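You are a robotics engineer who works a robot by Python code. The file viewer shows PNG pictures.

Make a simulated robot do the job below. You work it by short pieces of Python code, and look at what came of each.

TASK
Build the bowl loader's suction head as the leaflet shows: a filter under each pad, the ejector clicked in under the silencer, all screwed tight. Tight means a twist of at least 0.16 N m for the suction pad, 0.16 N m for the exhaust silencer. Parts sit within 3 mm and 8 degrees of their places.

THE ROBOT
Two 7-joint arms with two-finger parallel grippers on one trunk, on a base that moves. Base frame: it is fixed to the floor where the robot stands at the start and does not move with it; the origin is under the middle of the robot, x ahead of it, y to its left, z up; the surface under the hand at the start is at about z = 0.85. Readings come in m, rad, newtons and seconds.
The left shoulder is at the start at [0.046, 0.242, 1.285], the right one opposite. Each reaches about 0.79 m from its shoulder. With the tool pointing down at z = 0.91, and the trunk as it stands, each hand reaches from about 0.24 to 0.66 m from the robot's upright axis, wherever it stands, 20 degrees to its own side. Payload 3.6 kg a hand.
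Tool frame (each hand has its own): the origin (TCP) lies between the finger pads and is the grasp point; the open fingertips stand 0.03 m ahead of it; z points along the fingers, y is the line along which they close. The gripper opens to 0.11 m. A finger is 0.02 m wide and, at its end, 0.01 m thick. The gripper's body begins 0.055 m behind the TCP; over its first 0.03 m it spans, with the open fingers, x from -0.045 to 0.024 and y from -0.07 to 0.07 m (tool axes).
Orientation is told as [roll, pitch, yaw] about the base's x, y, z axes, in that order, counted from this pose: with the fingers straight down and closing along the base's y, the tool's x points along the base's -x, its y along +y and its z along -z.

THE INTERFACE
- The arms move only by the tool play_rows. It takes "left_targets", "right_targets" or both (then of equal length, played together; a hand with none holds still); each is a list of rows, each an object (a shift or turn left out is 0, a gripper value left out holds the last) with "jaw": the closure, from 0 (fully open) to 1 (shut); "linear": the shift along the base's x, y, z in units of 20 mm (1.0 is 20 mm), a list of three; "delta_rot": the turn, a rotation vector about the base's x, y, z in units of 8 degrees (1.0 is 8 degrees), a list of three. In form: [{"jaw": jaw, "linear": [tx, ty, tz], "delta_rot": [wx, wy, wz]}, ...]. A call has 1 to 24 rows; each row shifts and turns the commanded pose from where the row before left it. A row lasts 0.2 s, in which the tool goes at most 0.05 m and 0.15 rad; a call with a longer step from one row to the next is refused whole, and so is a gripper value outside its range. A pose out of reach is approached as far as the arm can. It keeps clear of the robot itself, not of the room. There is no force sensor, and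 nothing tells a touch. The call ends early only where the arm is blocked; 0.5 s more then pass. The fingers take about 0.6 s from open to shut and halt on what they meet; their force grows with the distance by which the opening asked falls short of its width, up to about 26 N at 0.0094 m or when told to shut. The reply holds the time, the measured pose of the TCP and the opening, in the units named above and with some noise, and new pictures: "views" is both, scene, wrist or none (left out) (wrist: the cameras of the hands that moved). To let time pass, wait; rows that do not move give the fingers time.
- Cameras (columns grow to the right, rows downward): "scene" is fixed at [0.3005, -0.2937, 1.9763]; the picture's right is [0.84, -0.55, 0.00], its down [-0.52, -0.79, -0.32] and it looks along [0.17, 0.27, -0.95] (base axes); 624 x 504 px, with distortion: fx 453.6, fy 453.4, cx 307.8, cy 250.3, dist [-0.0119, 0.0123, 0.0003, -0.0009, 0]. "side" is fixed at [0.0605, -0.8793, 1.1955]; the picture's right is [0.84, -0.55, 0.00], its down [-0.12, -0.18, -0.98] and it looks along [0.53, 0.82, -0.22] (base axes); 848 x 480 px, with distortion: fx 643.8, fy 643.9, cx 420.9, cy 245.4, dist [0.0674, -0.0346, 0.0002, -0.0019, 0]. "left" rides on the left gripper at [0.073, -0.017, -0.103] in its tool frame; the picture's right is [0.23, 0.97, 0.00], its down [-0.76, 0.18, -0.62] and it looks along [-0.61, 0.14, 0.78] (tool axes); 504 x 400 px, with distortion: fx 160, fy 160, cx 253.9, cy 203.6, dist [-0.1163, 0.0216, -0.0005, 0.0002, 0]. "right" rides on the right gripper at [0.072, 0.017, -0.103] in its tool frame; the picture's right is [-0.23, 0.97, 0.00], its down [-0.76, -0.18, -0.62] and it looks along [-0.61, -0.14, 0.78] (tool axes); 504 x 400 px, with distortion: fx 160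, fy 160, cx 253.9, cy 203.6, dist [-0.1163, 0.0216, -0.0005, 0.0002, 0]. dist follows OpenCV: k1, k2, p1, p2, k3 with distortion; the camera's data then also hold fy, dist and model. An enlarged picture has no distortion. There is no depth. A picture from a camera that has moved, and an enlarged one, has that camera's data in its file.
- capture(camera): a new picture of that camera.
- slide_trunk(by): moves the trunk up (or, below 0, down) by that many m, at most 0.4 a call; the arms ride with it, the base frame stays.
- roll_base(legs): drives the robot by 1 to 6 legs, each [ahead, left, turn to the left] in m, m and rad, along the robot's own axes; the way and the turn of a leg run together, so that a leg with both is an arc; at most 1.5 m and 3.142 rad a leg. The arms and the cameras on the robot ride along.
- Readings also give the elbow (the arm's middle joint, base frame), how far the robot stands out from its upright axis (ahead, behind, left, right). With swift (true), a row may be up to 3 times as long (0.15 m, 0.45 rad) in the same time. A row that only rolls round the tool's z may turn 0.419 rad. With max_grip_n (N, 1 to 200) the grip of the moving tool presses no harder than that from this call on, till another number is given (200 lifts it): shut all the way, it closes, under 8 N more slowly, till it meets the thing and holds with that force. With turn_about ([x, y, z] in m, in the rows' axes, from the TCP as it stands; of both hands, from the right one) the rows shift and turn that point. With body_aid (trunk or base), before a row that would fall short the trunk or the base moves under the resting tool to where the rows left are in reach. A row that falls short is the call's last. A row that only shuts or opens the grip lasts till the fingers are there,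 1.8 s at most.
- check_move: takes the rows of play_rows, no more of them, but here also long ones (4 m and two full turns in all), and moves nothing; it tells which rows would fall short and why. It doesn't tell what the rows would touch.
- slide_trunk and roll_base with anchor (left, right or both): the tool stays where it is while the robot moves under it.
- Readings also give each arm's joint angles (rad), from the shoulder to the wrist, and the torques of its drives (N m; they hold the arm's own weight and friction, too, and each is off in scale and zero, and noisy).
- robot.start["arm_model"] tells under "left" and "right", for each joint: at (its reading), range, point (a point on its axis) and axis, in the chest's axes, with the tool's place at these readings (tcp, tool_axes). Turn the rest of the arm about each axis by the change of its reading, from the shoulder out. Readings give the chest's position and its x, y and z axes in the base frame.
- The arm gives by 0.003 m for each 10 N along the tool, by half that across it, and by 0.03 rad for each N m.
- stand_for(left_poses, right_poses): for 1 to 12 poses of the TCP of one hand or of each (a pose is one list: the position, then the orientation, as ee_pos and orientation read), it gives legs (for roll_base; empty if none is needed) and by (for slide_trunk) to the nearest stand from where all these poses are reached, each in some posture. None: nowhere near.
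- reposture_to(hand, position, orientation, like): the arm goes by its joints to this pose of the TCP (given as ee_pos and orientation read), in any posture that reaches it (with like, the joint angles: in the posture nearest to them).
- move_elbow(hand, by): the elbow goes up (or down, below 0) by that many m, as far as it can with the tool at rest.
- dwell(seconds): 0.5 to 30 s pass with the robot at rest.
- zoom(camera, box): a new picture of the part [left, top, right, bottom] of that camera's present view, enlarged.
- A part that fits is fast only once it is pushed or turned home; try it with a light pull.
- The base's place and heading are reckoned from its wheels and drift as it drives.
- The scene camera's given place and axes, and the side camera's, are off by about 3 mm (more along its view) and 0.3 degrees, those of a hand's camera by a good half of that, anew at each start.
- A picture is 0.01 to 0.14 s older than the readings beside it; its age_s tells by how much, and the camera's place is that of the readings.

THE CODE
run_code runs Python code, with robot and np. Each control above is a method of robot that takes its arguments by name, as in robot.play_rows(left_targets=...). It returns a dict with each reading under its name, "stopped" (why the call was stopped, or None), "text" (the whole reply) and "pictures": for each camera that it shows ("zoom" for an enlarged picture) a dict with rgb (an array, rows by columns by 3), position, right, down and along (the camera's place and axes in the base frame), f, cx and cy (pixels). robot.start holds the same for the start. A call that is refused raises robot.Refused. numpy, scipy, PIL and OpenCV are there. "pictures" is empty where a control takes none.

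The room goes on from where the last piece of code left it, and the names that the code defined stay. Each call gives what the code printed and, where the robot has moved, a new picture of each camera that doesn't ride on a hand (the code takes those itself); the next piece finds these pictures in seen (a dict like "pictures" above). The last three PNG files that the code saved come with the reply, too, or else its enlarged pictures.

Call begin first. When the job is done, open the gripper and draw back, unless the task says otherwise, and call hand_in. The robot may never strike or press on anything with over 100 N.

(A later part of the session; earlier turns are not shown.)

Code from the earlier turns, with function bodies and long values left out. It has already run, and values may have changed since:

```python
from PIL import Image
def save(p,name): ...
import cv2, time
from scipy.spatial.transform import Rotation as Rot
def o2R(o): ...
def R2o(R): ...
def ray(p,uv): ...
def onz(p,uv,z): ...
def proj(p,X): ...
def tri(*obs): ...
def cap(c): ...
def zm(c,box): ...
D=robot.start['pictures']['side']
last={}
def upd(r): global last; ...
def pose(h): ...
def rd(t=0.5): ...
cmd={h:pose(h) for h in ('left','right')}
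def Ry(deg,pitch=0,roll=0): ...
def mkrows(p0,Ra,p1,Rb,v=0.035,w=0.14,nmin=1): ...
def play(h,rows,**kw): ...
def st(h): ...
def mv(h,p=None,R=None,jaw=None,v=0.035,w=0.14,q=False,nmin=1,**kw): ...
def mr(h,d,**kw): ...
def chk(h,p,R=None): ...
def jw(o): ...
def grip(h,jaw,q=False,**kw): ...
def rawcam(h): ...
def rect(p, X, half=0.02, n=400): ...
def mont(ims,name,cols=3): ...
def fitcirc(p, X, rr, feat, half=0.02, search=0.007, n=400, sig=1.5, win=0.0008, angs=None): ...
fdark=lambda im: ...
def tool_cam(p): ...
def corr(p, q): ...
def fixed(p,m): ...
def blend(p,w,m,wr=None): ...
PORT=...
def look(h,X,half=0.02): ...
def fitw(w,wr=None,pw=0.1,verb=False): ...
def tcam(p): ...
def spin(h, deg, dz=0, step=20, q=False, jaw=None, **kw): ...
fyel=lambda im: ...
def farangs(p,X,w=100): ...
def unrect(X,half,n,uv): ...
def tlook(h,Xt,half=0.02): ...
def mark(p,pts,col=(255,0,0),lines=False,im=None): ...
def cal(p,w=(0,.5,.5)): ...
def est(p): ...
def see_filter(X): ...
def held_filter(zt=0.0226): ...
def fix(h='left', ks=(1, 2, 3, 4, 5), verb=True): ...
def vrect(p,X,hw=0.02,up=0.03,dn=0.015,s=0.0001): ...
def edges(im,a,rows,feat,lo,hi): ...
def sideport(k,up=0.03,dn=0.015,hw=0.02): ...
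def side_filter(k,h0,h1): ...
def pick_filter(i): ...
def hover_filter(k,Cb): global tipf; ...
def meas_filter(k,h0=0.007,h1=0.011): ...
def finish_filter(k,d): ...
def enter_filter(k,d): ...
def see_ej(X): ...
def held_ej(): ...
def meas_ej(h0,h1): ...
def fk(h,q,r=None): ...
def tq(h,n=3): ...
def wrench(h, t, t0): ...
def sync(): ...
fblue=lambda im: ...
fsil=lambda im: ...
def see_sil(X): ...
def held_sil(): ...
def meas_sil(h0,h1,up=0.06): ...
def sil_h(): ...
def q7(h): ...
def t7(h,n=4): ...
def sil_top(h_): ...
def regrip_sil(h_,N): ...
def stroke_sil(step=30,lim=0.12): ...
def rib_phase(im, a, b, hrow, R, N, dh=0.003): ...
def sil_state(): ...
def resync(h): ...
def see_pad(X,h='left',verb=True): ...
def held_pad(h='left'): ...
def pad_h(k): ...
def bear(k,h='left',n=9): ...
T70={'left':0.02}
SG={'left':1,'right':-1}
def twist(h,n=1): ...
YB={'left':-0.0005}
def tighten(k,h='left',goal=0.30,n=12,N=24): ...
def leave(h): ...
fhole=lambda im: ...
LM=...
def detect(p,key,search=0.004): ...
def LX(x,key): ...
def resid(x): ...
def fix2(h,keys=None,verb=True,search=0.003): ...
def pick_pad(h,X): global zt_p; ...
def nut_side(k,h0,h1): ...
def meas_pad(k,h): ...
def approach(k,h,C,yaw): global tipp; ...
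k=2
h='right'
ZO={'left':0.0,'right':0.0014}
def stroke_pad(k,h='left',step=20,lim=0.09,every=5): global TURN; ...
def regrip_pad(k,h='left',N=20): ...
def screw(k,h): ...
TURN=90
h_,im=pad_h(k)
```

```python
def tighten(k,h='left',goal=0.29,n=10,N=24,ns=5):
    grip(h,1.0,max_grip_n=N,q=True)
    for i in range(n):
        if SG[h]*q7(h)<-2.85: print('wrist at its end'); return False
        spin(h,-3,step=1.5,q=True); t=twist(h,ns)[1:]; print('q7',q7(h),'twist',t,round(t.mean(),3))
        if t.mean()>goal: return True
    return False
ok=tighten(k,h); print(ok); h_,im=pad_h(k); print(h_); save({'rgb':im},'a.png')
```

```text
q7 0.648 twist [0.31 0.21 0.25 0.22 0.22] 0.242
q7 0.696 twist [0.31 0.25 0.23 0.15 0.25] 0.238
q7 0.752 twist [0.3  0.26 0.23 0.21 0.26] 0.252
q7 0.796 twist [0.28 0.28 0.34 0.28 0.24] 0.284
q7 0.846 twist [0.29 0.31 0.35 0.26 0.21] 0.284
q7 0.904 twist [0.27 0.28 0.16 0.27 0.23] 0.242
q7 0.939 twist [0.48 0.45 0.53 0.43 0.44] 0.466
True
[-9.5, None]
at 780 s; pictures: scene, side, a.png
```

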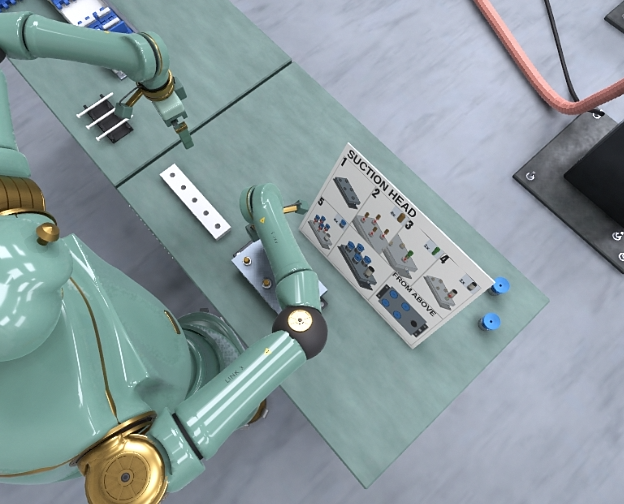

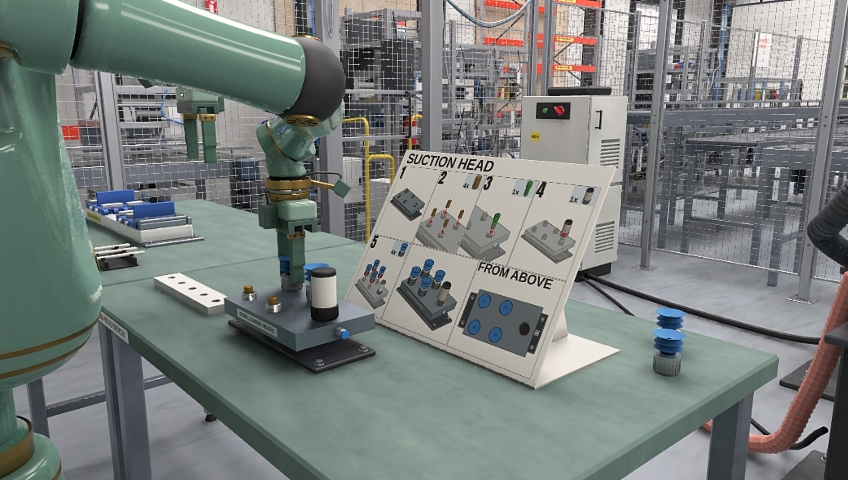

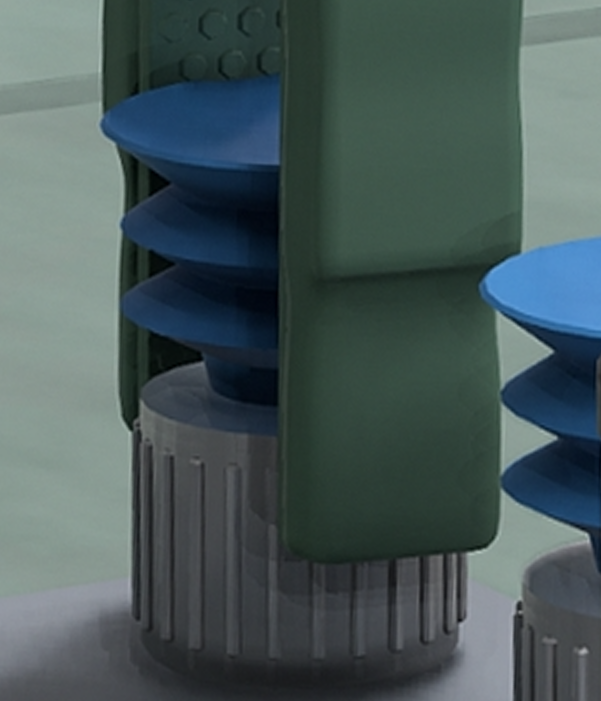

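```python
leave('right'); DONE=[4,2]
spin('right',np.degrees(q7('right')+1.6),q=True); print(np.degrees(R2o(cmd['right'][1])))
mv('right',[0.42,0.0,1.08],Ry(-40),jaw=0.0,q=True); rd(0.5)
LM['h2']=(np.r_[PORT[2][:2],LM['h4'][0][2]],)+LM['h4'][1:]; del LM['p2'],LM['f2']
fix2('right')
mv('right',[0.36,-0.30,1.2],Ry(-60),q=True); mv('right',[0.30,-0.55,1.25],Ry(-100)); rd(0.5)
p1=cap('right')
mv('right',[0.30,-0.55,1.25],Ry(-100,0,-25)); rd(0.5); p2=cap('right')
mv('right',[0.30,-0.55,1.25],Ry(-170)); rd(0.5); p3=cap('right')
mont([cv2.resize(p['rgb'][::-1,::-1],None,fx=1.5,fy=1.5) for p in (p1,p2,p3)],'a.png',cols=2)
print(last['text'])
```

```text
free t7 [0.12 0.07 0.02]
[  0.       0.     -36.0342]
fix ['p1', 'h4', 's', 'f1', 'f3', 'h2'] shift [ 0.49 -0.16 -1.51  0.1   0.19  0.13] rms 0.05 P [0.4202 0.0008 1.0806]
right t 795.0 p [ 0.301  -0.551   1.2509] o [  -0.1   -0.1 -100.2] err mm [ 1.  -1.   0.9] mrad [-2.  1. -4.] open 0.11 q7 -2.574 tq [3.75, 3.12, 8.02, -1.31, -0.02, -0.06, 0.06]
right t 798.3 p [ 0.3014 -0.5507  1.2511] o [ -25.    0. -100.] err mm [ 1.4 -0.7  1.1] mrad [ 0.  1. -1.] open 0.11 q7 -2.395 tq [5.92, 12.07, 6.78, -5.11, -0.1, 0.17, 0.06]
right t 801.1 p [ 0.3007 -0.5506  1.2504] o [   0.1   -0.1 -169.8] err mm [ 0.7 -0.6  0.4] mrad [-1.  1.  4.] open 0.11 q7 -0.871 tq [2.79, 12.33, 8.45, -3.87, -0.07, -0.06, 0.05]
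t: 801.6
left_ee_pos: [0.3783, 0.3618, 1.1203]
left_orientation: [-0.001, -0.001, -0.005]
left_opening: 0.1095
left_joint angles: [2.217, 1.29, -2.147, 2.082, 2.248, -1.784, 1.292]
left_joint torques: [8.92, -7.52, 6.71, -0.83, 0.19, 0.22, 0.03]
left_elbow: [0.1469, 0.533, 1.3336]
right_ee_pos: [0.3011, -0.5507, 1.2501]
right_orientation: [0.001, -0.001, -2.965]
right_opening: 0.11
right_joint angles: [0.639, 1.916, -0.36, 1.758, -1.991, 2.162, -0.871]
right_joint torques: [2.77, 11.64, 8.99, -3.3, -0.01, 0.03, -0.02]
right_elbow: [0.0182, -0.5412, 1.383]
trunk travel left (down, up): [-0.4, 0.363]
robot x, y, heading: [0.0031, 0.0017, -0.002]
stands out: [0.432, 0.27, 0.606, 0.62]
chest position: [0.0258, -0.0002, 1.2879]
chest axes: [[0.9974, 0.0, -0.0722], [0.0, 1.0, 0.0], [0.0722, 0.0, 0.9974]]
at 802 s; pictures: scene, side, a.png
```

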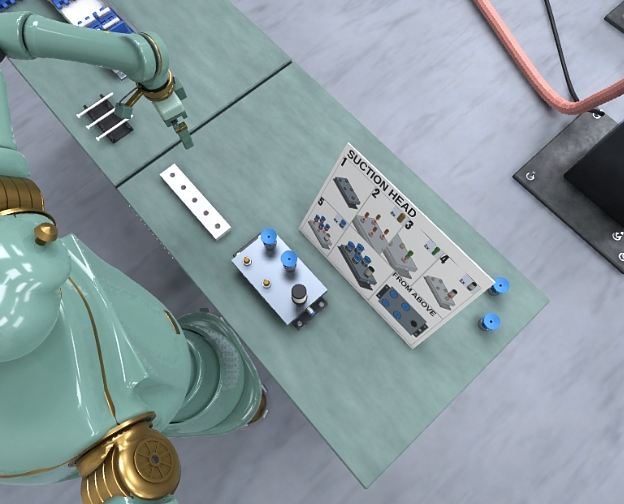

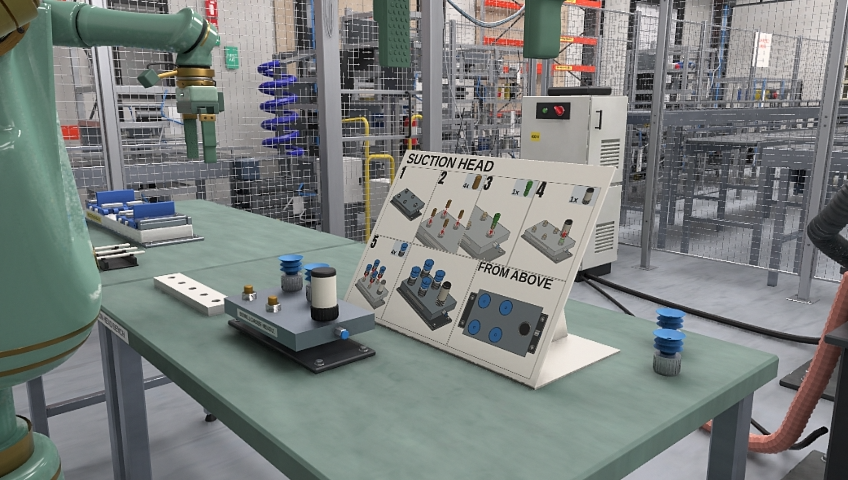

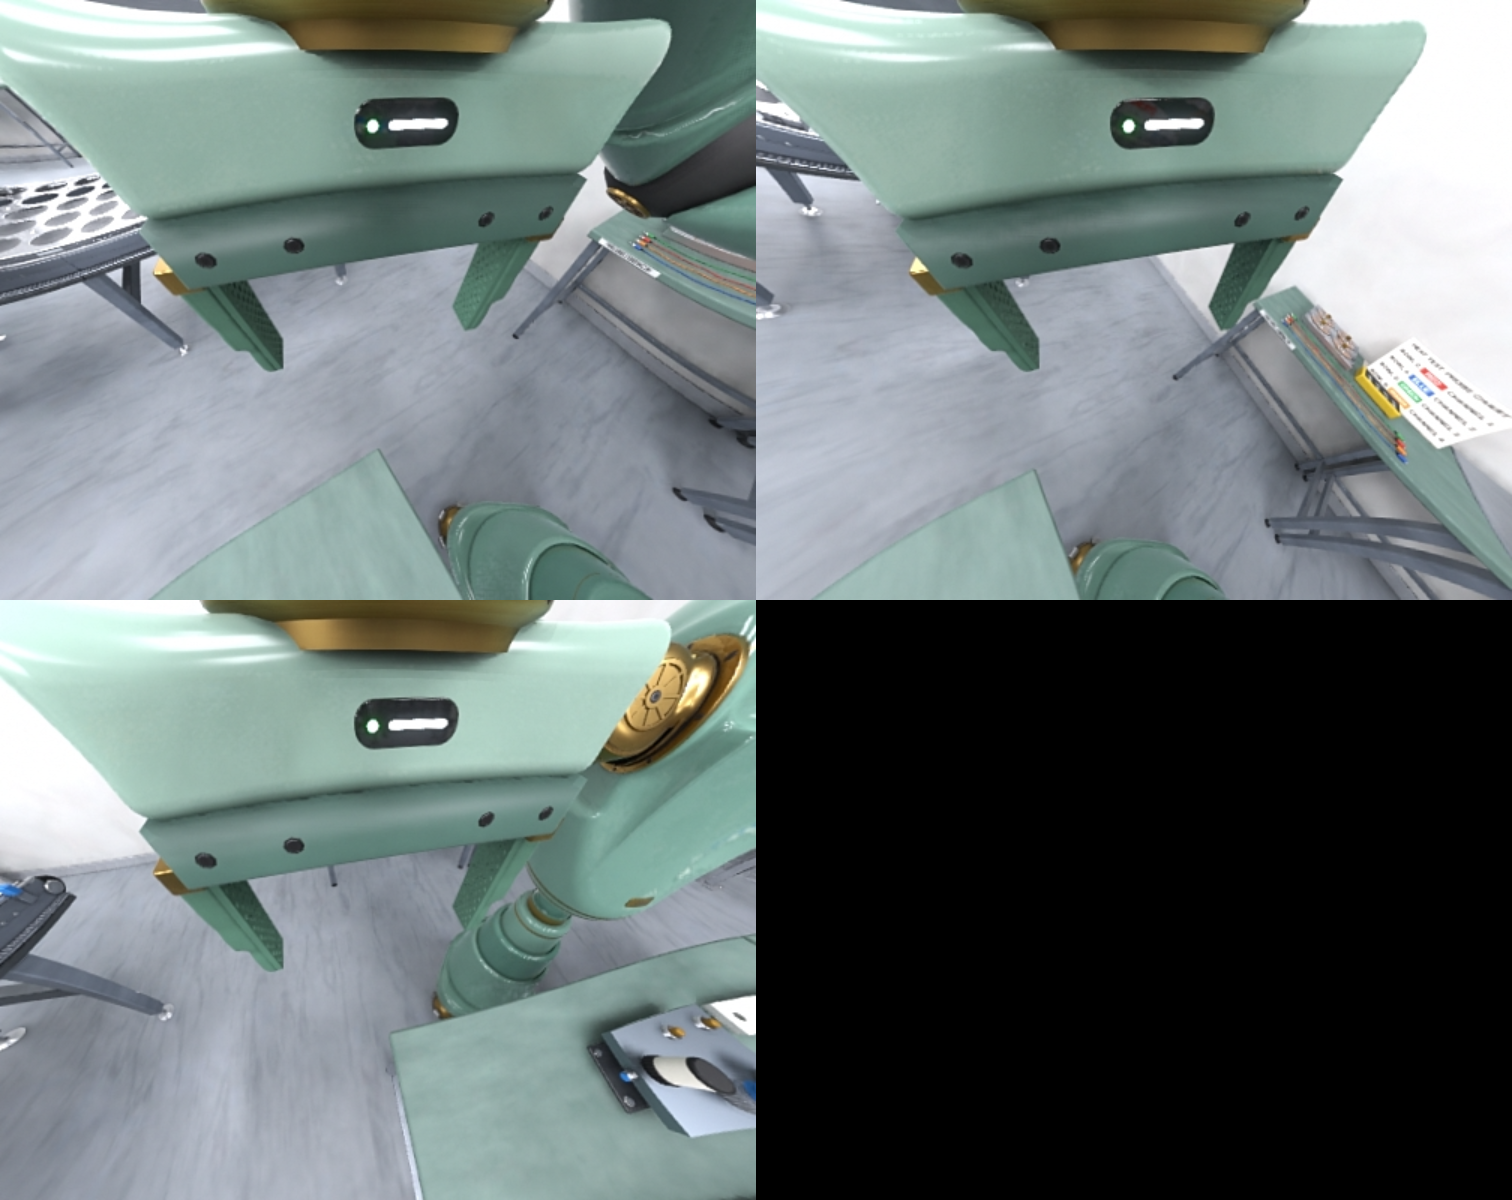

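```python
def ouv(x,y): return (503-x/1.5,399-y/1.5)
print('conv foot',onz(p1,ouv(184,351),0),onz(p3,ouv(165,1013-600),0),tri((p1,ouv(184,351)),(p3,ouv(165,413))))
print('conv foot2',onz(p1,ouv(340,281),0))
print('bench2 legs',onz(p1,ouv(515,337),0),onz(p1,ouv(676,492),0),onz(p2,ouv(1176-756,378),0),onz(p2,ouv(1268-756,522),0))
print('bench2 corner',onz(p1,ouv(589,235),0.85),onz(p2,ouv(1256-756,305),0.85),onz(p2,ouv(1500-756,580),0.85))
print('our corner',onz(p1,ouv(379,450),0.851),onz(p3,ouv(392,1032-600),0.851))
mv('right',[0.32,-0.58,1.25],Ry(-85,0,-35)); rd(0.5); p4=cap('right')
mv('right',[0.40,-0.50,1.25],Ry(-50,-15,-20)); rd(0.5); p5=cap('right')
mont([cv2.resize(p['rgb'][::-1,::-1],None,fx=1.5,fy=1.5) for p in (p4,p5)],'a.png',cols=2)
def floormap(p,z,n=500,half=1.5,c=(0.3,-0.8)):
    g=(np.arange(n)-(n-1)/2)*2*half/n; gx,gy=np.meshgrid(-g,-g,indexing='ij')
    P=np.stack([c[0]+gx.ravel(),c[1]+gy.ravel(),np.full(n*n,z)],1); L=P-p['position']
    ok=((L@p['along'])/np.linalg.norm(L,axis=1)>0.35).reshape(n,n)
    uv=proj(p,P).astype(np.float32).reshape(n,n,2); im=cv2.remap(p['rgb'],uv[...,0],uv[...,1],cv2.INTER_LINEAR); im[~ok]=0
    for v in np.arange(-3,3,0.5):
        r=int((n-1)/2-(v-c[0])/(2*half/n)); cv2.line(im,(0,r),(n,r),(255,0,0),1); cv2.putText(im,'x%.1f'%v,(2,r-2),0,0.4,(255,255,0))
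        q=int((n-1)/2-(v-c[1])/(2*half/n)); cv2.line(im,(q,0),(q,n),(255,0,0),1); cv2.putText(im,'y%.1f'%v,(q+2,12),0,0.4,(255,255,0))
    return im
mont([floormap(p,0.0) for p in (p1,p3,p4,p5,p2,seen['scene'])],'b.png')
```

```text
conv foot [ 1.2248 -1.5267  0.    ] [ 0.0888 -1.7101  0.    ] (array([ 0.3685, -0.5474,  1.3177]), [29.39, 29.39])
conv foot2 [ 0.0897 -1.6906  0.    ]
bench2 legs [-0.8043 -0.776   0.    ] [-0.9455  0.2076  0.    ] [-0.8185 -0.7723  0.    ] [-0.961  0.222  0.   ]
bench2 corner [-0.6971 -0.7913  0.85  ] [-0.7066 -0.7828  0.85  ] [-0.811   0.1994  0.85  ]
our corner [ 0.3065 -0.5127  0.851 ] [ 0.3096 -0.5158  0.851 ]
right t 804.4 p [ 0.3207 -0.5798  1.2504] o [-35.2  -0.4 -84.9] err mm [0.7 0.2 0.4] mrad [-7.  3.  2.] open 0.11 q7 -2.824 tq [7.3, 11.18, 4.65, -5.89, -0.32, 0.06, 0.05]
right t 806.5 p [ 0.4024 -0.5005  1.2496] o [-20.2 -15.2 -50.1] err mm [ 2.4 -0.5 -0.4] mrad [-4.  0. -3.] open 0.11 q7 -2.513 tq [6.76, 9.09, 7.38, -5.15, -0.41, -0.07, -0.05]
at 807 s; pictures: scene, side, a.png, b.png
```

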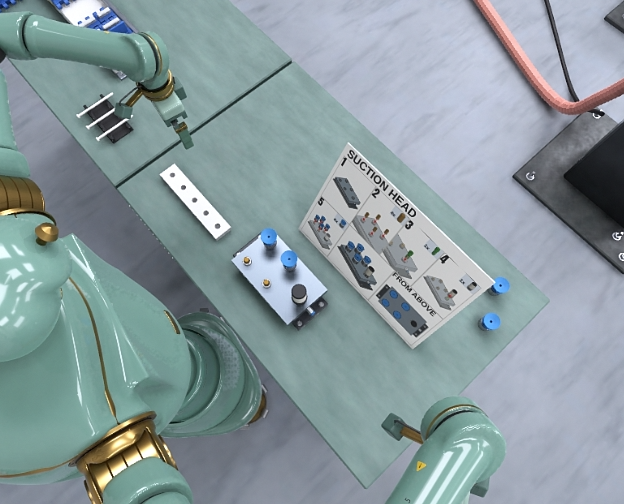

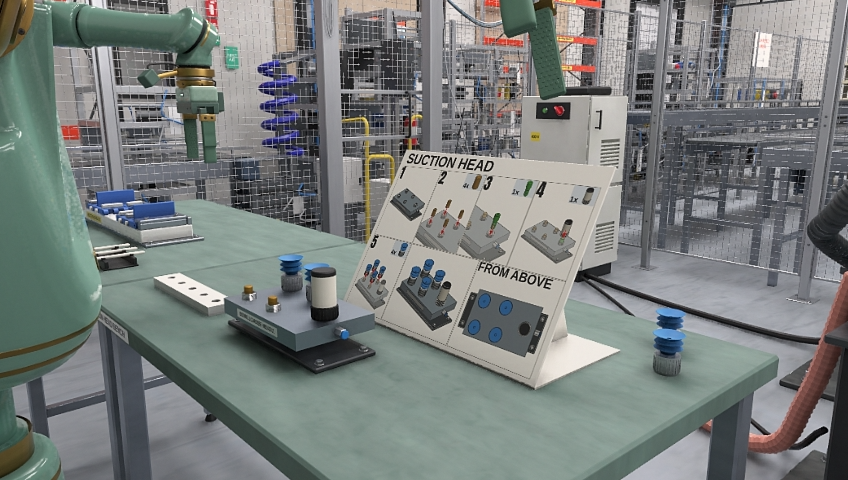

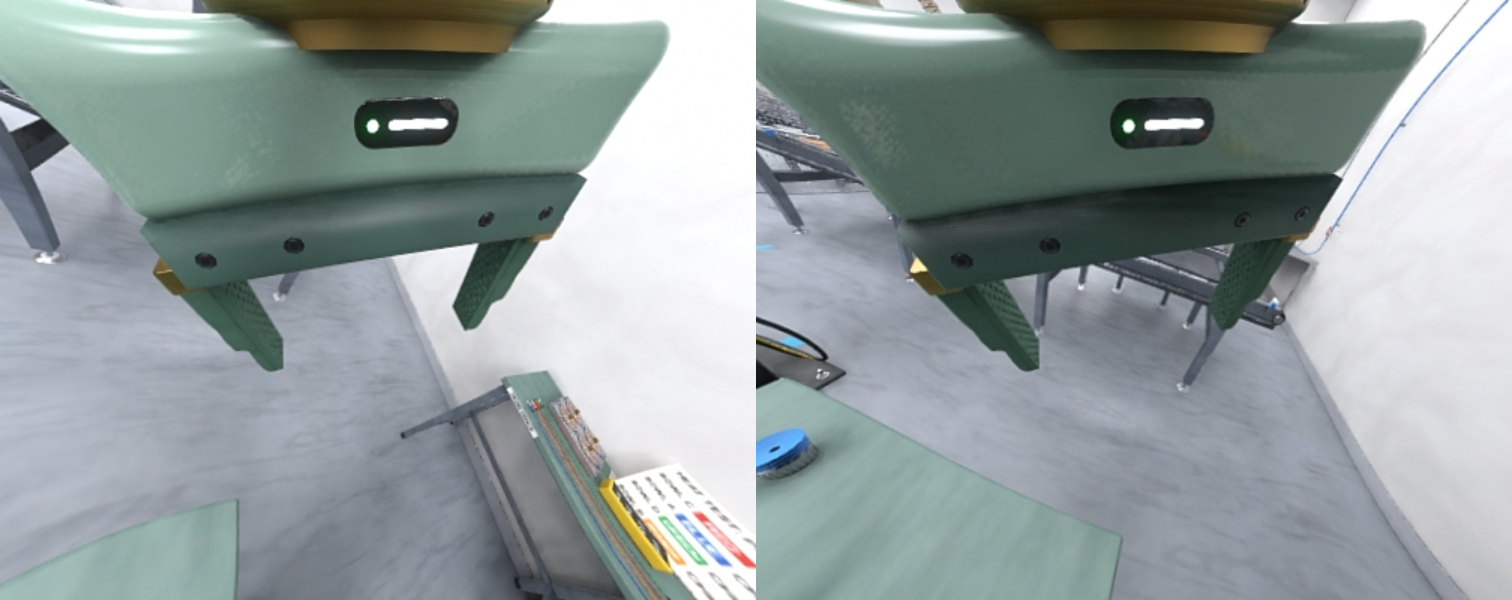

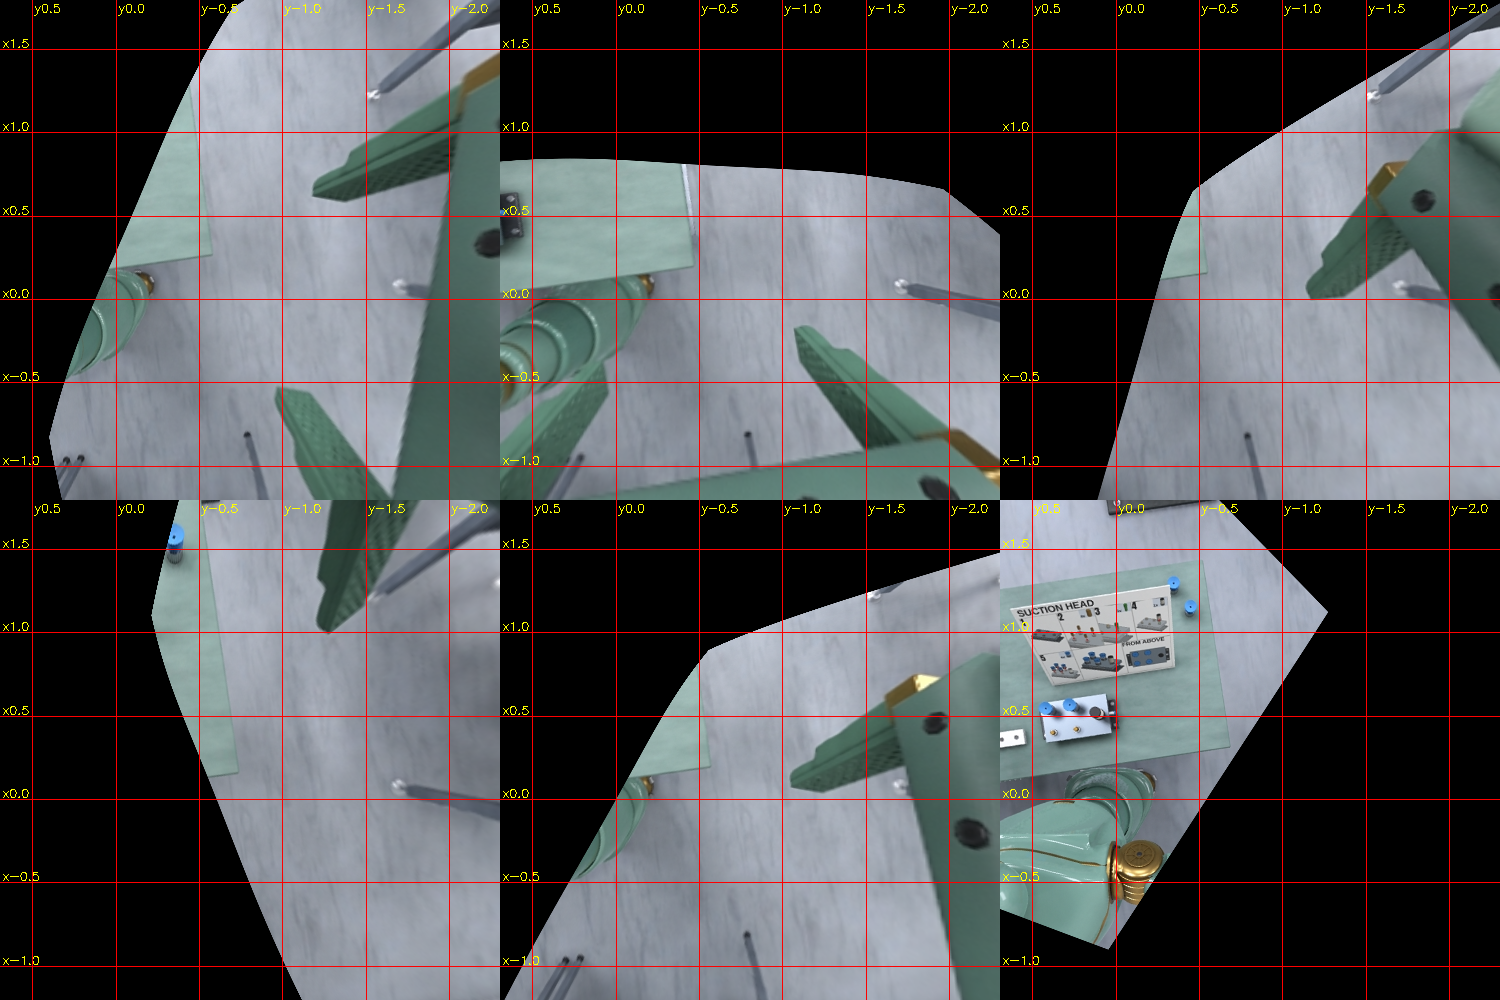

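```python
mv('right',[0.36,-0.40,1.30],Ry(-120)); rd(0.5); p6=cap('right')
print(proj(p6,D['position']))
ims=[mark(p,[D['position']])[::-1,::-1] for p in (p1,p3,p6)]; mont(ims,'a.png')
mv('right',[0.36,-0.20,1.32],Ry(-30)); mv('left',[0.34,0.22,1.32],Ry(0)); print(last['text'])
```

```text
right t 809.3 p [ 0.3614 -0.4009  1.2999] o [  -0.2   -0.2 -120. ] err mm [ 1.4 -0.9 -0.1] mrad [-1.  4. -1.] open 0.11 q7 -1.281 tq [5.39, 10.48, 8.44, -4.52, -0.04, -0.06, 0.08]
[[283.0609 301.6607]]
right t 812.6 p [ 0.3614 -0.1995  1.3216] o [  0.1  -0.2 -30. ] err mm [1.4 0.5 1.6] mrad [ 0. -4. -0.] open 0.11 q7 -2.248 tq [6.22, 3.3, 7.19, -5.88, -0.03, 0.08, 0.03]
left t 814.6 p [0.3452 0.2396 1.2957] o [-0.3 -0.5  0.3] err mm [  5.2  19.6 -24.3] mrad [-5. -8.  5.] open 0.1095 q7 1.564 tq [8.04, -6.78, 5.42, -4.18, 0.18, 0.17, 0.04]
t: 814.6
left_ee_pos: [0.3452, 0.2396, 1.2957]
left_orientation: [-0.005, -0.008, 0.005]
left_opening: 0.1095
left_joint angles: [2.749, 0.867, -2.201, 2.065, 2.861, -1.869, 1.564]
left_joint torques: [8.04, -6.78, 5.42, -4.18, 0.18, 0.17, 0.04]
left_elbow: [0.1623, 0.4649, 1.4765]
left hand out of reach, approached as far as the arm can: row 8 (row 8: joint 5 at its end (1 is at the shoulder); short by 0.03 m and 0.0 rad)
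right_ee_pos: [0.3631, -0.1998, 1.3222]
right_orientation: [0.001, 0.0, -0.528]
right_opening: 0.11
right_joint angles: [-0.396, 2.445, 0.96, 1.93, -1.361, 1.845, -2.246]
right_joint torques: [7.21, 4.38, 6.41, -5.98, 0.1, 0.15, 0.02]
right_elbow: [0.1756, -0.4226, 1.5032]
left joints allow a turn about the tool's z of: [4.712, -1.396]
trunk travel left (down, up): [-0.4, 0.363]
robot x, y, heading: [0.0031, 0.0017, -0.002]
stands out: [0.415, 0.27, 0.54, 0.498]
chest position: [0.027, 0.0009, 1.2851]
chest axes: [[0.9973, 0.0, -0.0739], [-0.0001, 1.0, -0.0004], [0.0739, 0.0004, 0.9973]]
at 815 s; pictures: scene, side, a.png
```

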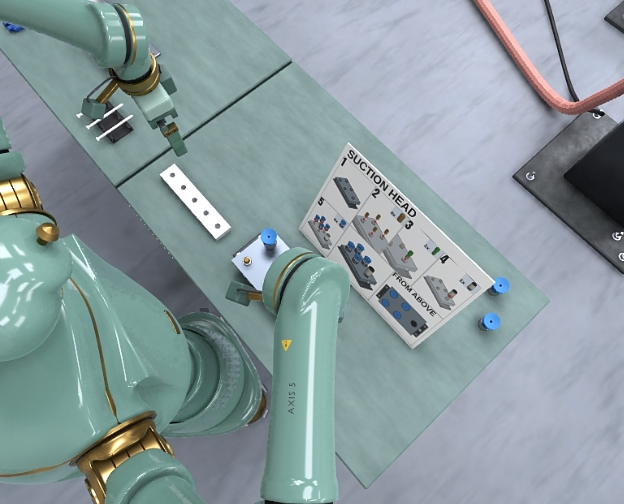

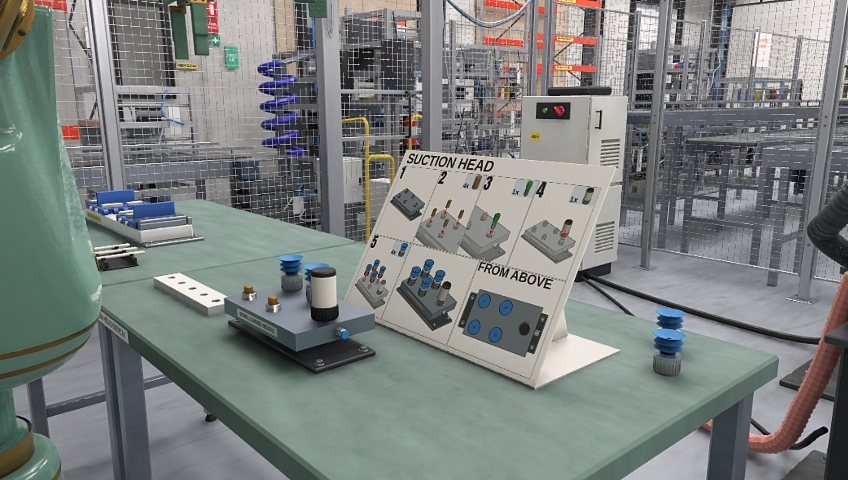

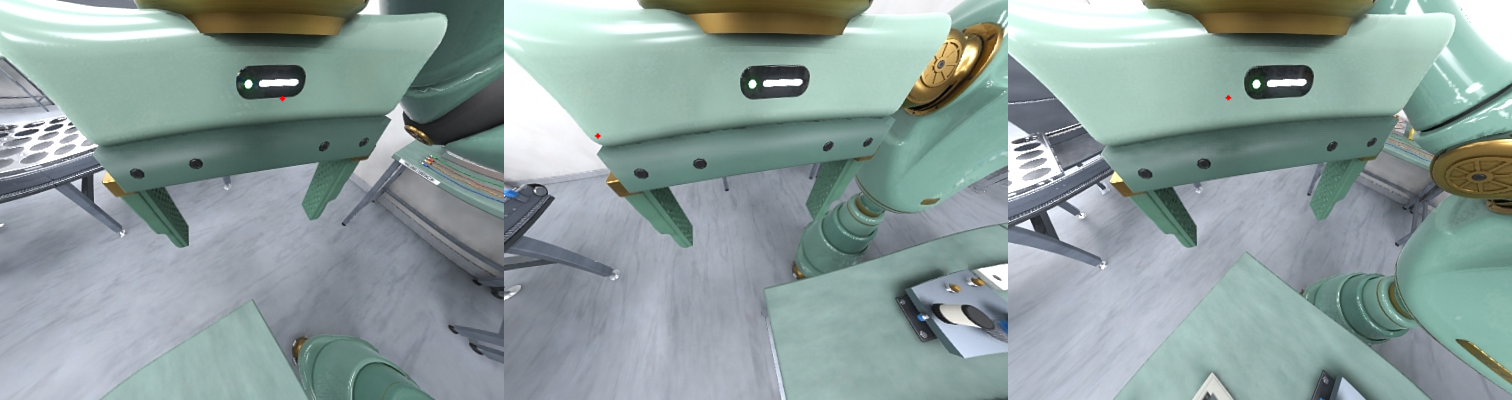

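```python
cmd['left']=(pose('left')[0],Ry(0))
mv('right',[0.40,-0.35,1.28],Ry(-100,0,0),q=True)
R_=Rot.from_euler('z',-120,degrees=True).as_matrix()@Ry(0,-50,0)
chk('right',[0.36,-0.42,1.28],R_)
mv('right',[0.36,-0.42,1.28],R_); rd(0.5); p6=cap('right'); print(proj(p6,D['position']))
mont([cv2.resize(mark(p,[D['position']])[::-1,::-1],None,fx=1.5,fy=1.5) for p in (p6,p5)],'a.png')
mv('right',[0.42,-0.22,1.28],Ry(-60),q=True)
r=upd(robot.reposture_to(hand='right',position=[0.42,-0.18,1.28],orientation=[0,0,-0.5],like=[1.972,0.679,-1.62,1.824,-1.967,2.04,-2.2])); print(r['text']); sync()
```

```text
every row is in reach
right t 818.7 p [ 0.3613 -0.4188  1.2827] o [   0.1  -50.1 -120.4] err mm [1.3 1.2 2.7] mrad [-2.  1. -7.] open 0.11 q7 -1.44 tq [7.71, 6.69, 5.68, -5.72, -0.34, 0.02, -0.01]
[[263.0087 184.2528]]
Traceback (most recent call last):
  File "code76", line 9, in <module>
    r=upd(robot.reposture_to(hand='right',position=[0.42,-0.18,1.28],orientation=[0,0,-0.5],like=[1.972,0.679,-1.62,1.824,-1.967,2.04,-2.2])); print(r['text']); sync()
          ~~~~~~~~~~~~~~~~~~^^^^^^^^^^^^^^^^^^^^^^^^^^^^^^^^^^^^^^^^^^^^^^^^^^^^^^^^^^^^^^^^^^^^^^^^^^^^^^^^^^^^^^^^^^^^^^^^^^^^^^^^^^^^^^^^
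Refused: it found no way there; nothing moved
at 822 s; pictures: scene, side, a.png
```

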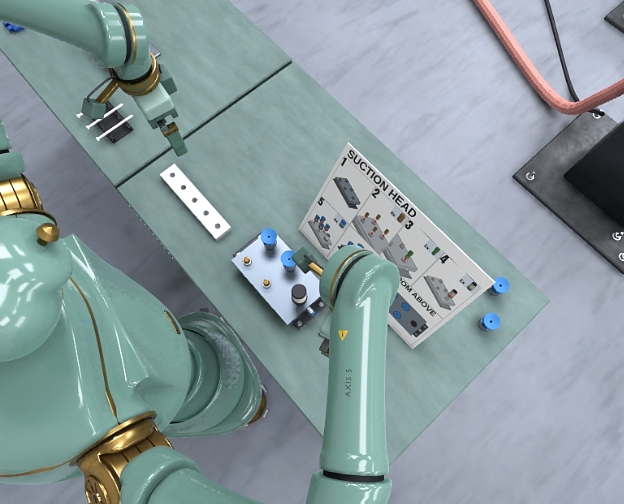

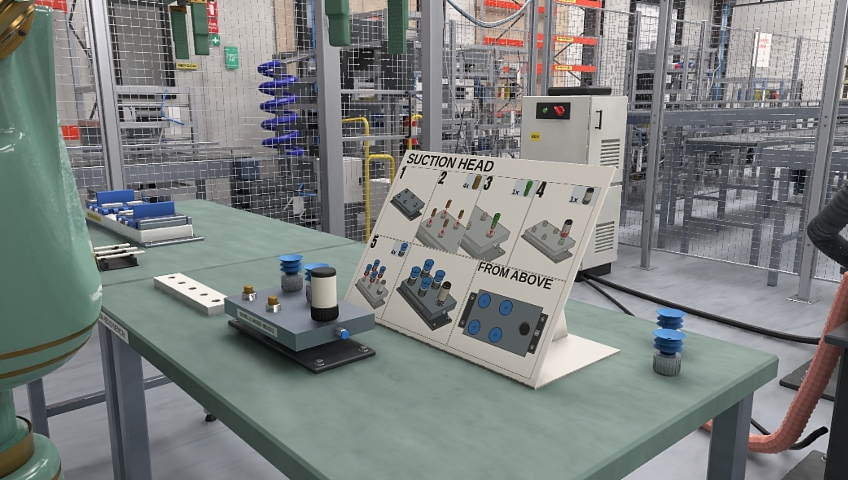

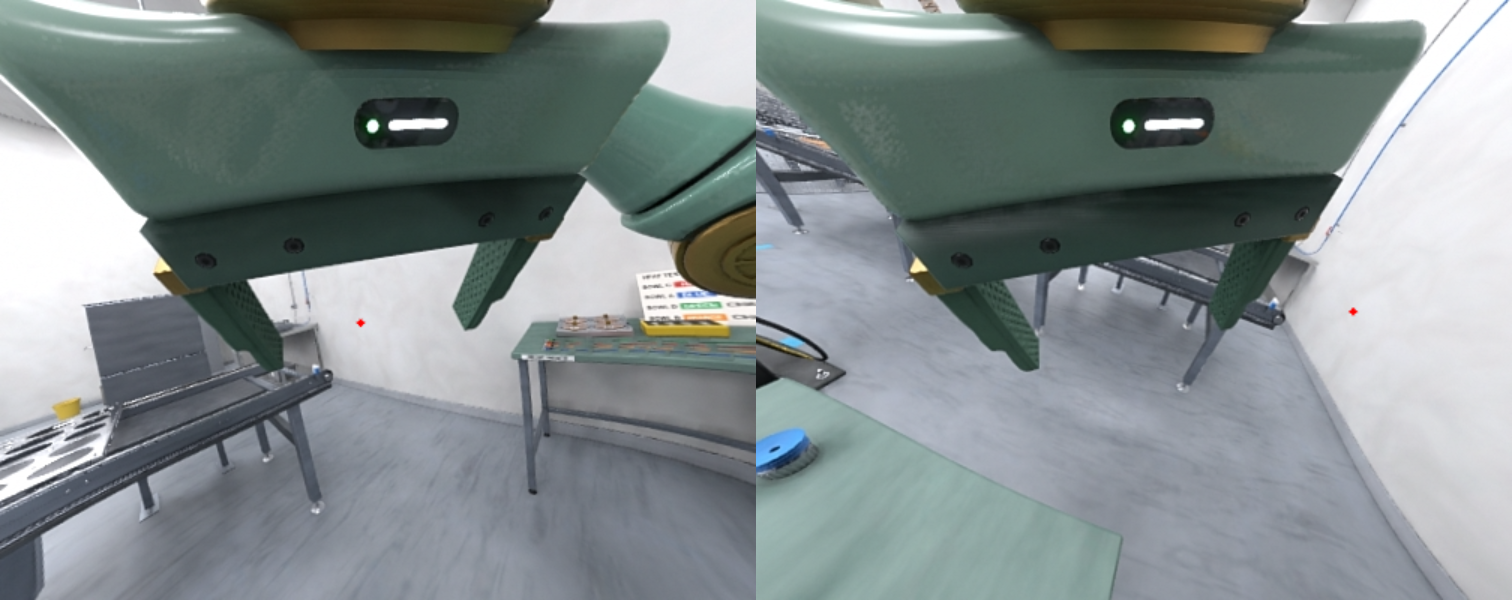

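```python
mv('right',[0.38,-0.20,1.30],Ry(-30)); print(last['right_joint angles'],last['stands out'])
r=upd(robot.roll_base(legs=[[-0.06,0,0],[0,-0.88,0]])); print(r['stopped'],r['robot x, y, heading'])
if not r['stopped']:
    r=upd(robot.roll_base(legs=[[0,0,np.radians(100)]])); print(r['text'])
sync()
```

```text
right t 822.7 p [ 0.3801 -0.2012  1.3029] o [  0.2   0.1 -29.9] err mm [ 0.1 -1.2  2.9] mrad [4. 0. 2.] open 0.11 q7 -2.22 tq [8.48, 3.31, 7.53, -5.92, 0.0, 0.11, 0.04]
[-0.627, 2.386, 1.164, 1.909, -1.56, 1.948, -2.22] [0.435, 0.27, 0.539, 0.508]
None [-0.0624, -0.8745, -0.012]
t: 833.2
left_ee_pos: [-0.3478, -0.5655, 1.2967]
left_orientation: [-0.003, -0.008, 1.706]
left_opening: 0.1095
left_joint angles: [2.747, 0.869, -2.201, 2.065, 2.859, -1.868, 1.564]
left_joint torques: [8.26, -7.81, 5.19, -4.18, 0.21, 0.23, 0.04]
left_elbow: [-0.5485, -0.7803, 1.4756]
right_ee_pos: [0.084, -0.4751, 1.3008]
right_orientation: [-0.001, -0.001, 1.173]
right_opening: 0.11
right_joint angles: [-0.627, 2.389, 1.162, 1.909, -1.562, 1.95, -2.218]
right_joint torques: [7.91, 3.13, 7.59, -5.17, -0.05, 0.04, 0.09]
right_elbow: [0.3395, -0.6113, 1.4638]
trunk travel left (down, up): [-0.401, 0.363]
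robot x, y, heading: [-0.0657, -0.8774, 1.702]
stands out: [0.436, 0.32, 0.54, 0.507]
chest position: [-0.0689, -0.8507, 1.2876]
chest axes: [[-0.1285, 0.989, -0.0729], [-0.9917, -0.1288, -0.0002], [-0.0096, 0.0723, 0.9973]]
at 833 s; pictures: scene, side
```

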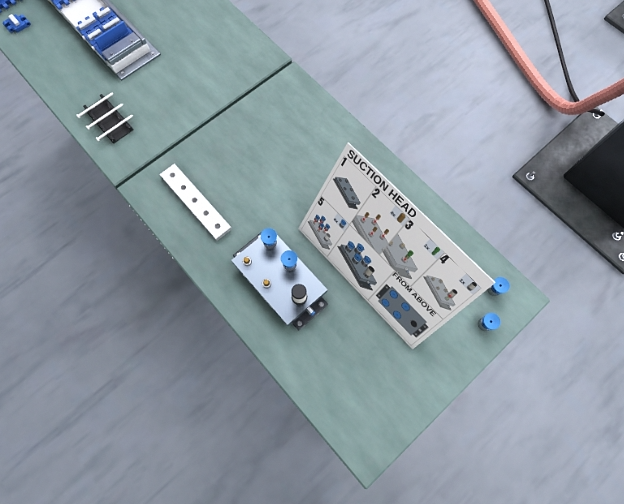

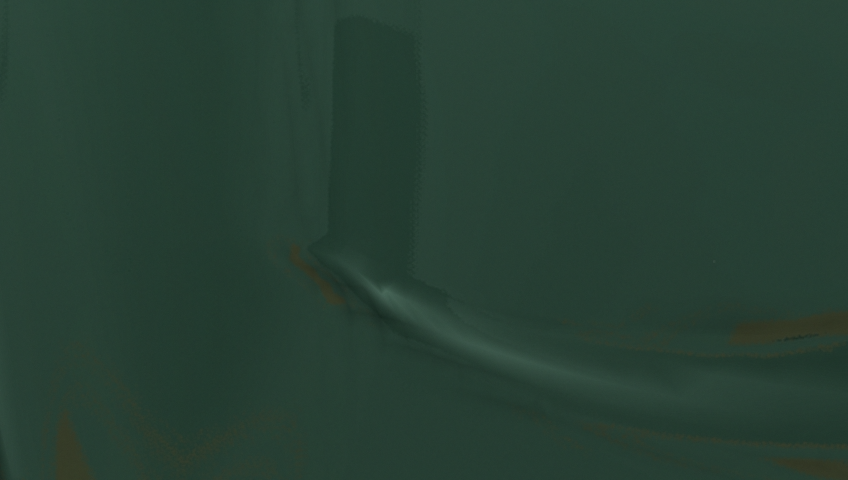

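```python
p=cap('right'); im=mark(p,np.array([[0.308,-0.514,0.851],[0.952,-0.42,0.851],[0.768,-0.383,0.903],[0.845,-0.33,0.903],[*PORT[5][:2],0.974]]))
def drive_to(x,y,hd=None):
    X,Y,H=last['robot x, y, heading']; dx,dy=x-X,y-Y
    leg=[dx*np.cos(H)+dy*np.sin(H),-dx*np.sin(H)+dy*np.cos(H),0]
    r=upd(robot.roll_base(legs=[[float(v) for v in leg]])); print(r['stopped'],r['robot x, y, heading']); sync(); return r
Image.fromarray(cv2.resize(im[::-1,::-1],None,fx=1.5,fy=1.5)).save('a.png')
r=drive_to(0.22,-0.875)
p=cap('right'); im=mark(p,np.array([[0.308,-0.514,0.851],[0.952,-0.42,0.851],[0.768,-0.383,0.903],[0.845,-0.33,0.903],[*PORT[5][:2],0.974]]))
Image.fromarray(cv2.resize(im[::-1,::-1],None,fx=1.5,fy=1.5)).save('b.png')
```

```text
None [0.2169, -0.8746, 1.699]
at 836 s; pictures: scene, side, a.png, b.png
```

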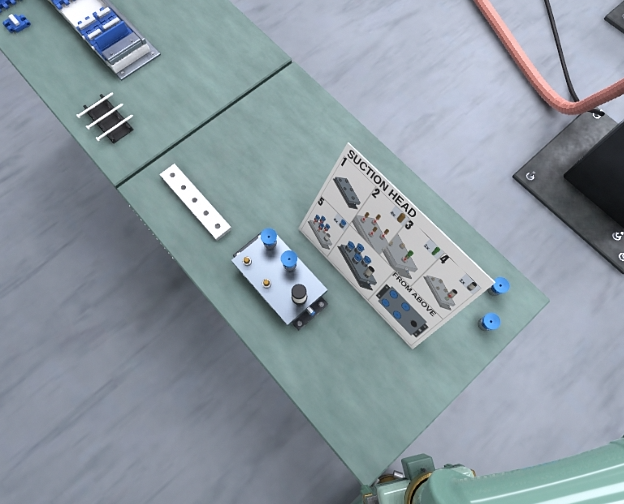

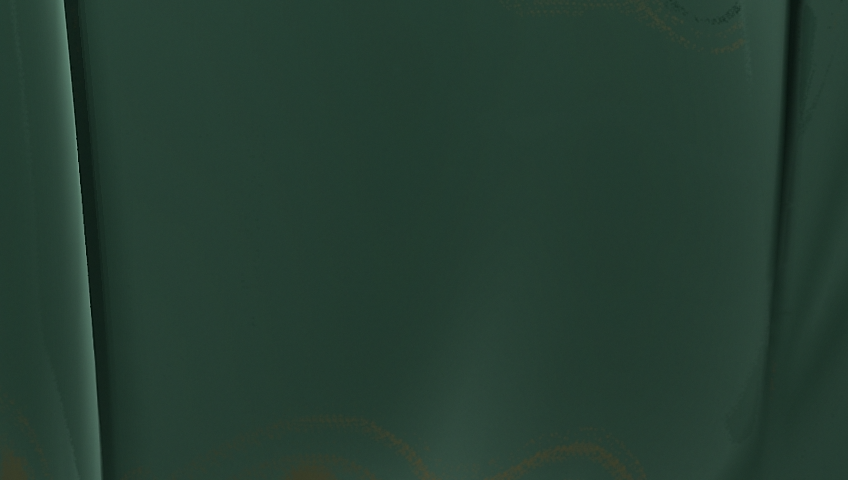

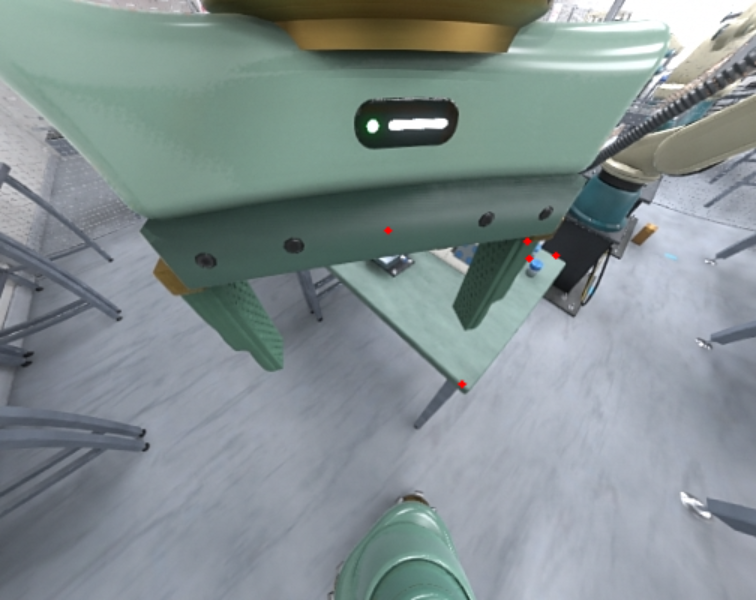

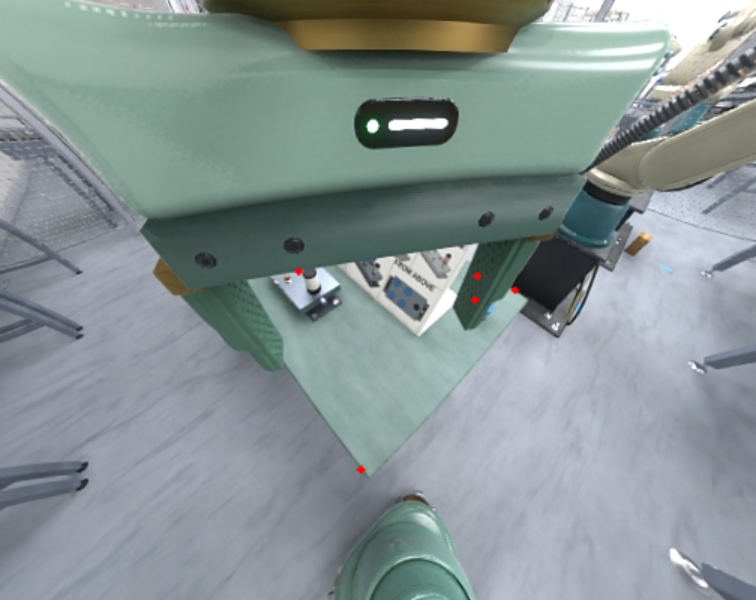

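```python
c=onz(p,ouv(371,477),0.851); print(c); off=c-np.array([0.308,-0.514,0.851]); print(off)
r=drive_to(0.57+off[0],-0.84+off[1]); print(r['text'])
mv('right',None,Ry(80)); rd(0.5)
p=cap('right'); Image.fromarray(cv2.resize(p['rgb'][::-1,::-1],None,fx=2,fy=2)).save('a.png')
```

```text
[ 0.3168 -0.5375  0.851 ]
[ 0.0088 -0.0235  0.    ]
None [0.5816, -0.8687, 1.696]
t: 839.1
left_ee_pos: [0.3001, -0.5538, 1.2956]
left_orientation: [-0.003, -0.007, 1.703]
left_opening: 0.1095
left_joint angles: [2.747, 0.867, -2.201, 2.065, 2.859, -1.868, 1.564]
left_joint torques: [8.31, -6.93, 5.29, -4.02, 0.16, 0.27, 0.0]
left_elbow: [0.1018, -0.7631, 1.4732]
right_ee_pos: [0.7312, -0.4605, 1.3011]
right_orientation: [-0.001, -0.001, 1.171]
right_opening: 0.11
right_joint angles: [-0.627, 2.389, 1.162, 1.909, -1.562, 1.948, -2.217]
right_joint torques: [8.56, 4.09, 6.93, -5.87, -0.11, 0.03, 0.04]
right_elbow: [0.9885, -0.599, 1.4684]
trunk travel left (down, up): [-0.401, 0.363]
robot x, y, heading: [0.5816, -0.8687, 1.696]
stands out: [0.436, 0.326, 0.54, 0.507]
chest position: [0.5788, -0.8394, 1.2867]
chest axes: [[-0.1263, 0.9893, -0.0727], [-0.9919, -0.1267, -0.0008], [-0.01, 0.072, 0.9974]]
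right t 840.0 p [ 0.7343 -0.4612  1.3014] o [ 0.   0.  80.4] err mm [ 3.1 -0.7  0.3] mrad [0. 0. 7.] open 0.11 q7 -2.45 tq [8.11, 4.02, 7.45, -5.33, -0.02, 0.14, 0.0]
at 840 s; pictures: scene, side, a.png
```

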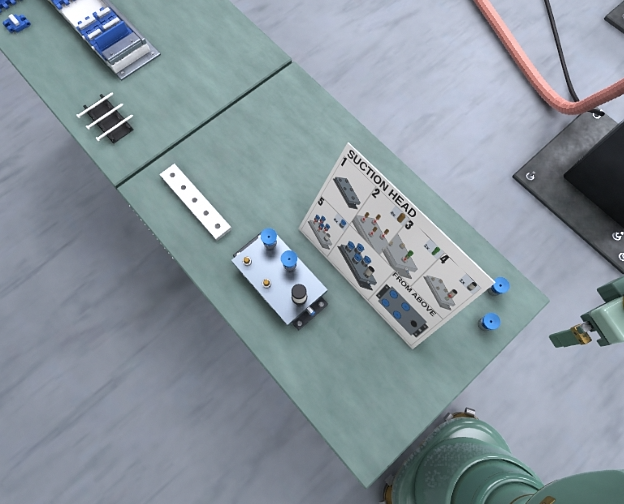

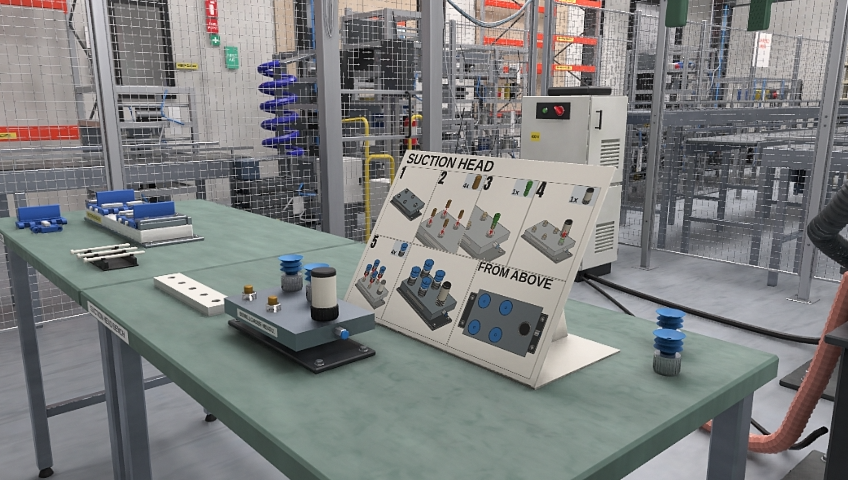

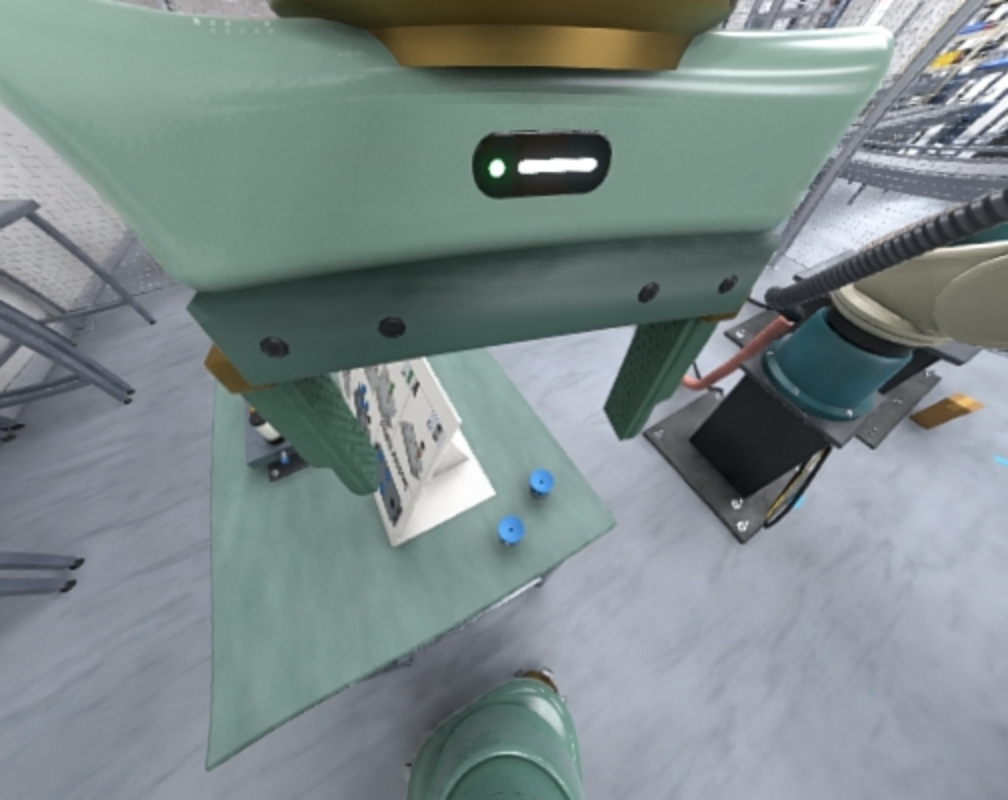

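```python
def ouv2(x,y): return (503.25-x/2,399.25-y/2)
pa=p
XC=onz(pa,ouv2(511,530),0.904); XD=onz(pa,ouv2(541,482),0.904); print(XC,XD)
print('table',onz(pa,ouv2(206,768),0.852),onz(pa,ouv2(616,523),0.852),'leaflet foot',onz(pa,ouv2(392,545),0.854),onz(pa,ouv2(495,494),0.854))
mv('right',[0.82,-0.46,1.20],Ry(85)); rd(0.5)
pb=cap('right'); Image.fromarray(cv2.resize(pb['rgb'][::-1,::-1],None,fx=2,fy=2)).save('a.png'); print(last['right_joint angles'])
```

```text
[ 0.7733 -0.4159  0.904 ] [ 0.8505 -0.3646  0.904 ]
table [ 0.3111 -0.5312  0.852 ] [ 0.9498 -0.4666  0.852 ] leaflet foot [ 0.5893 -0.3534  0.854 ] [ 0.7796 -0.3361  0.854 ]
right t 841.7 p [ 0.8222 -0.4608  1.1974] o [ 0.1 -0.3 85. ] err mm [ 2.2 -0.8 -2.6] mrad [ 6.  0. -1.] open 0.11 q7 -2.555 tq [7.49, 6.2, 8.16, -4.01, -0.13, 0.14, 0.14]
[-0.67, 2.075, 0.953, 2.135, -1.754, 1.798, -2.555]
at 842 s; pictures: scene, side, a.png
```

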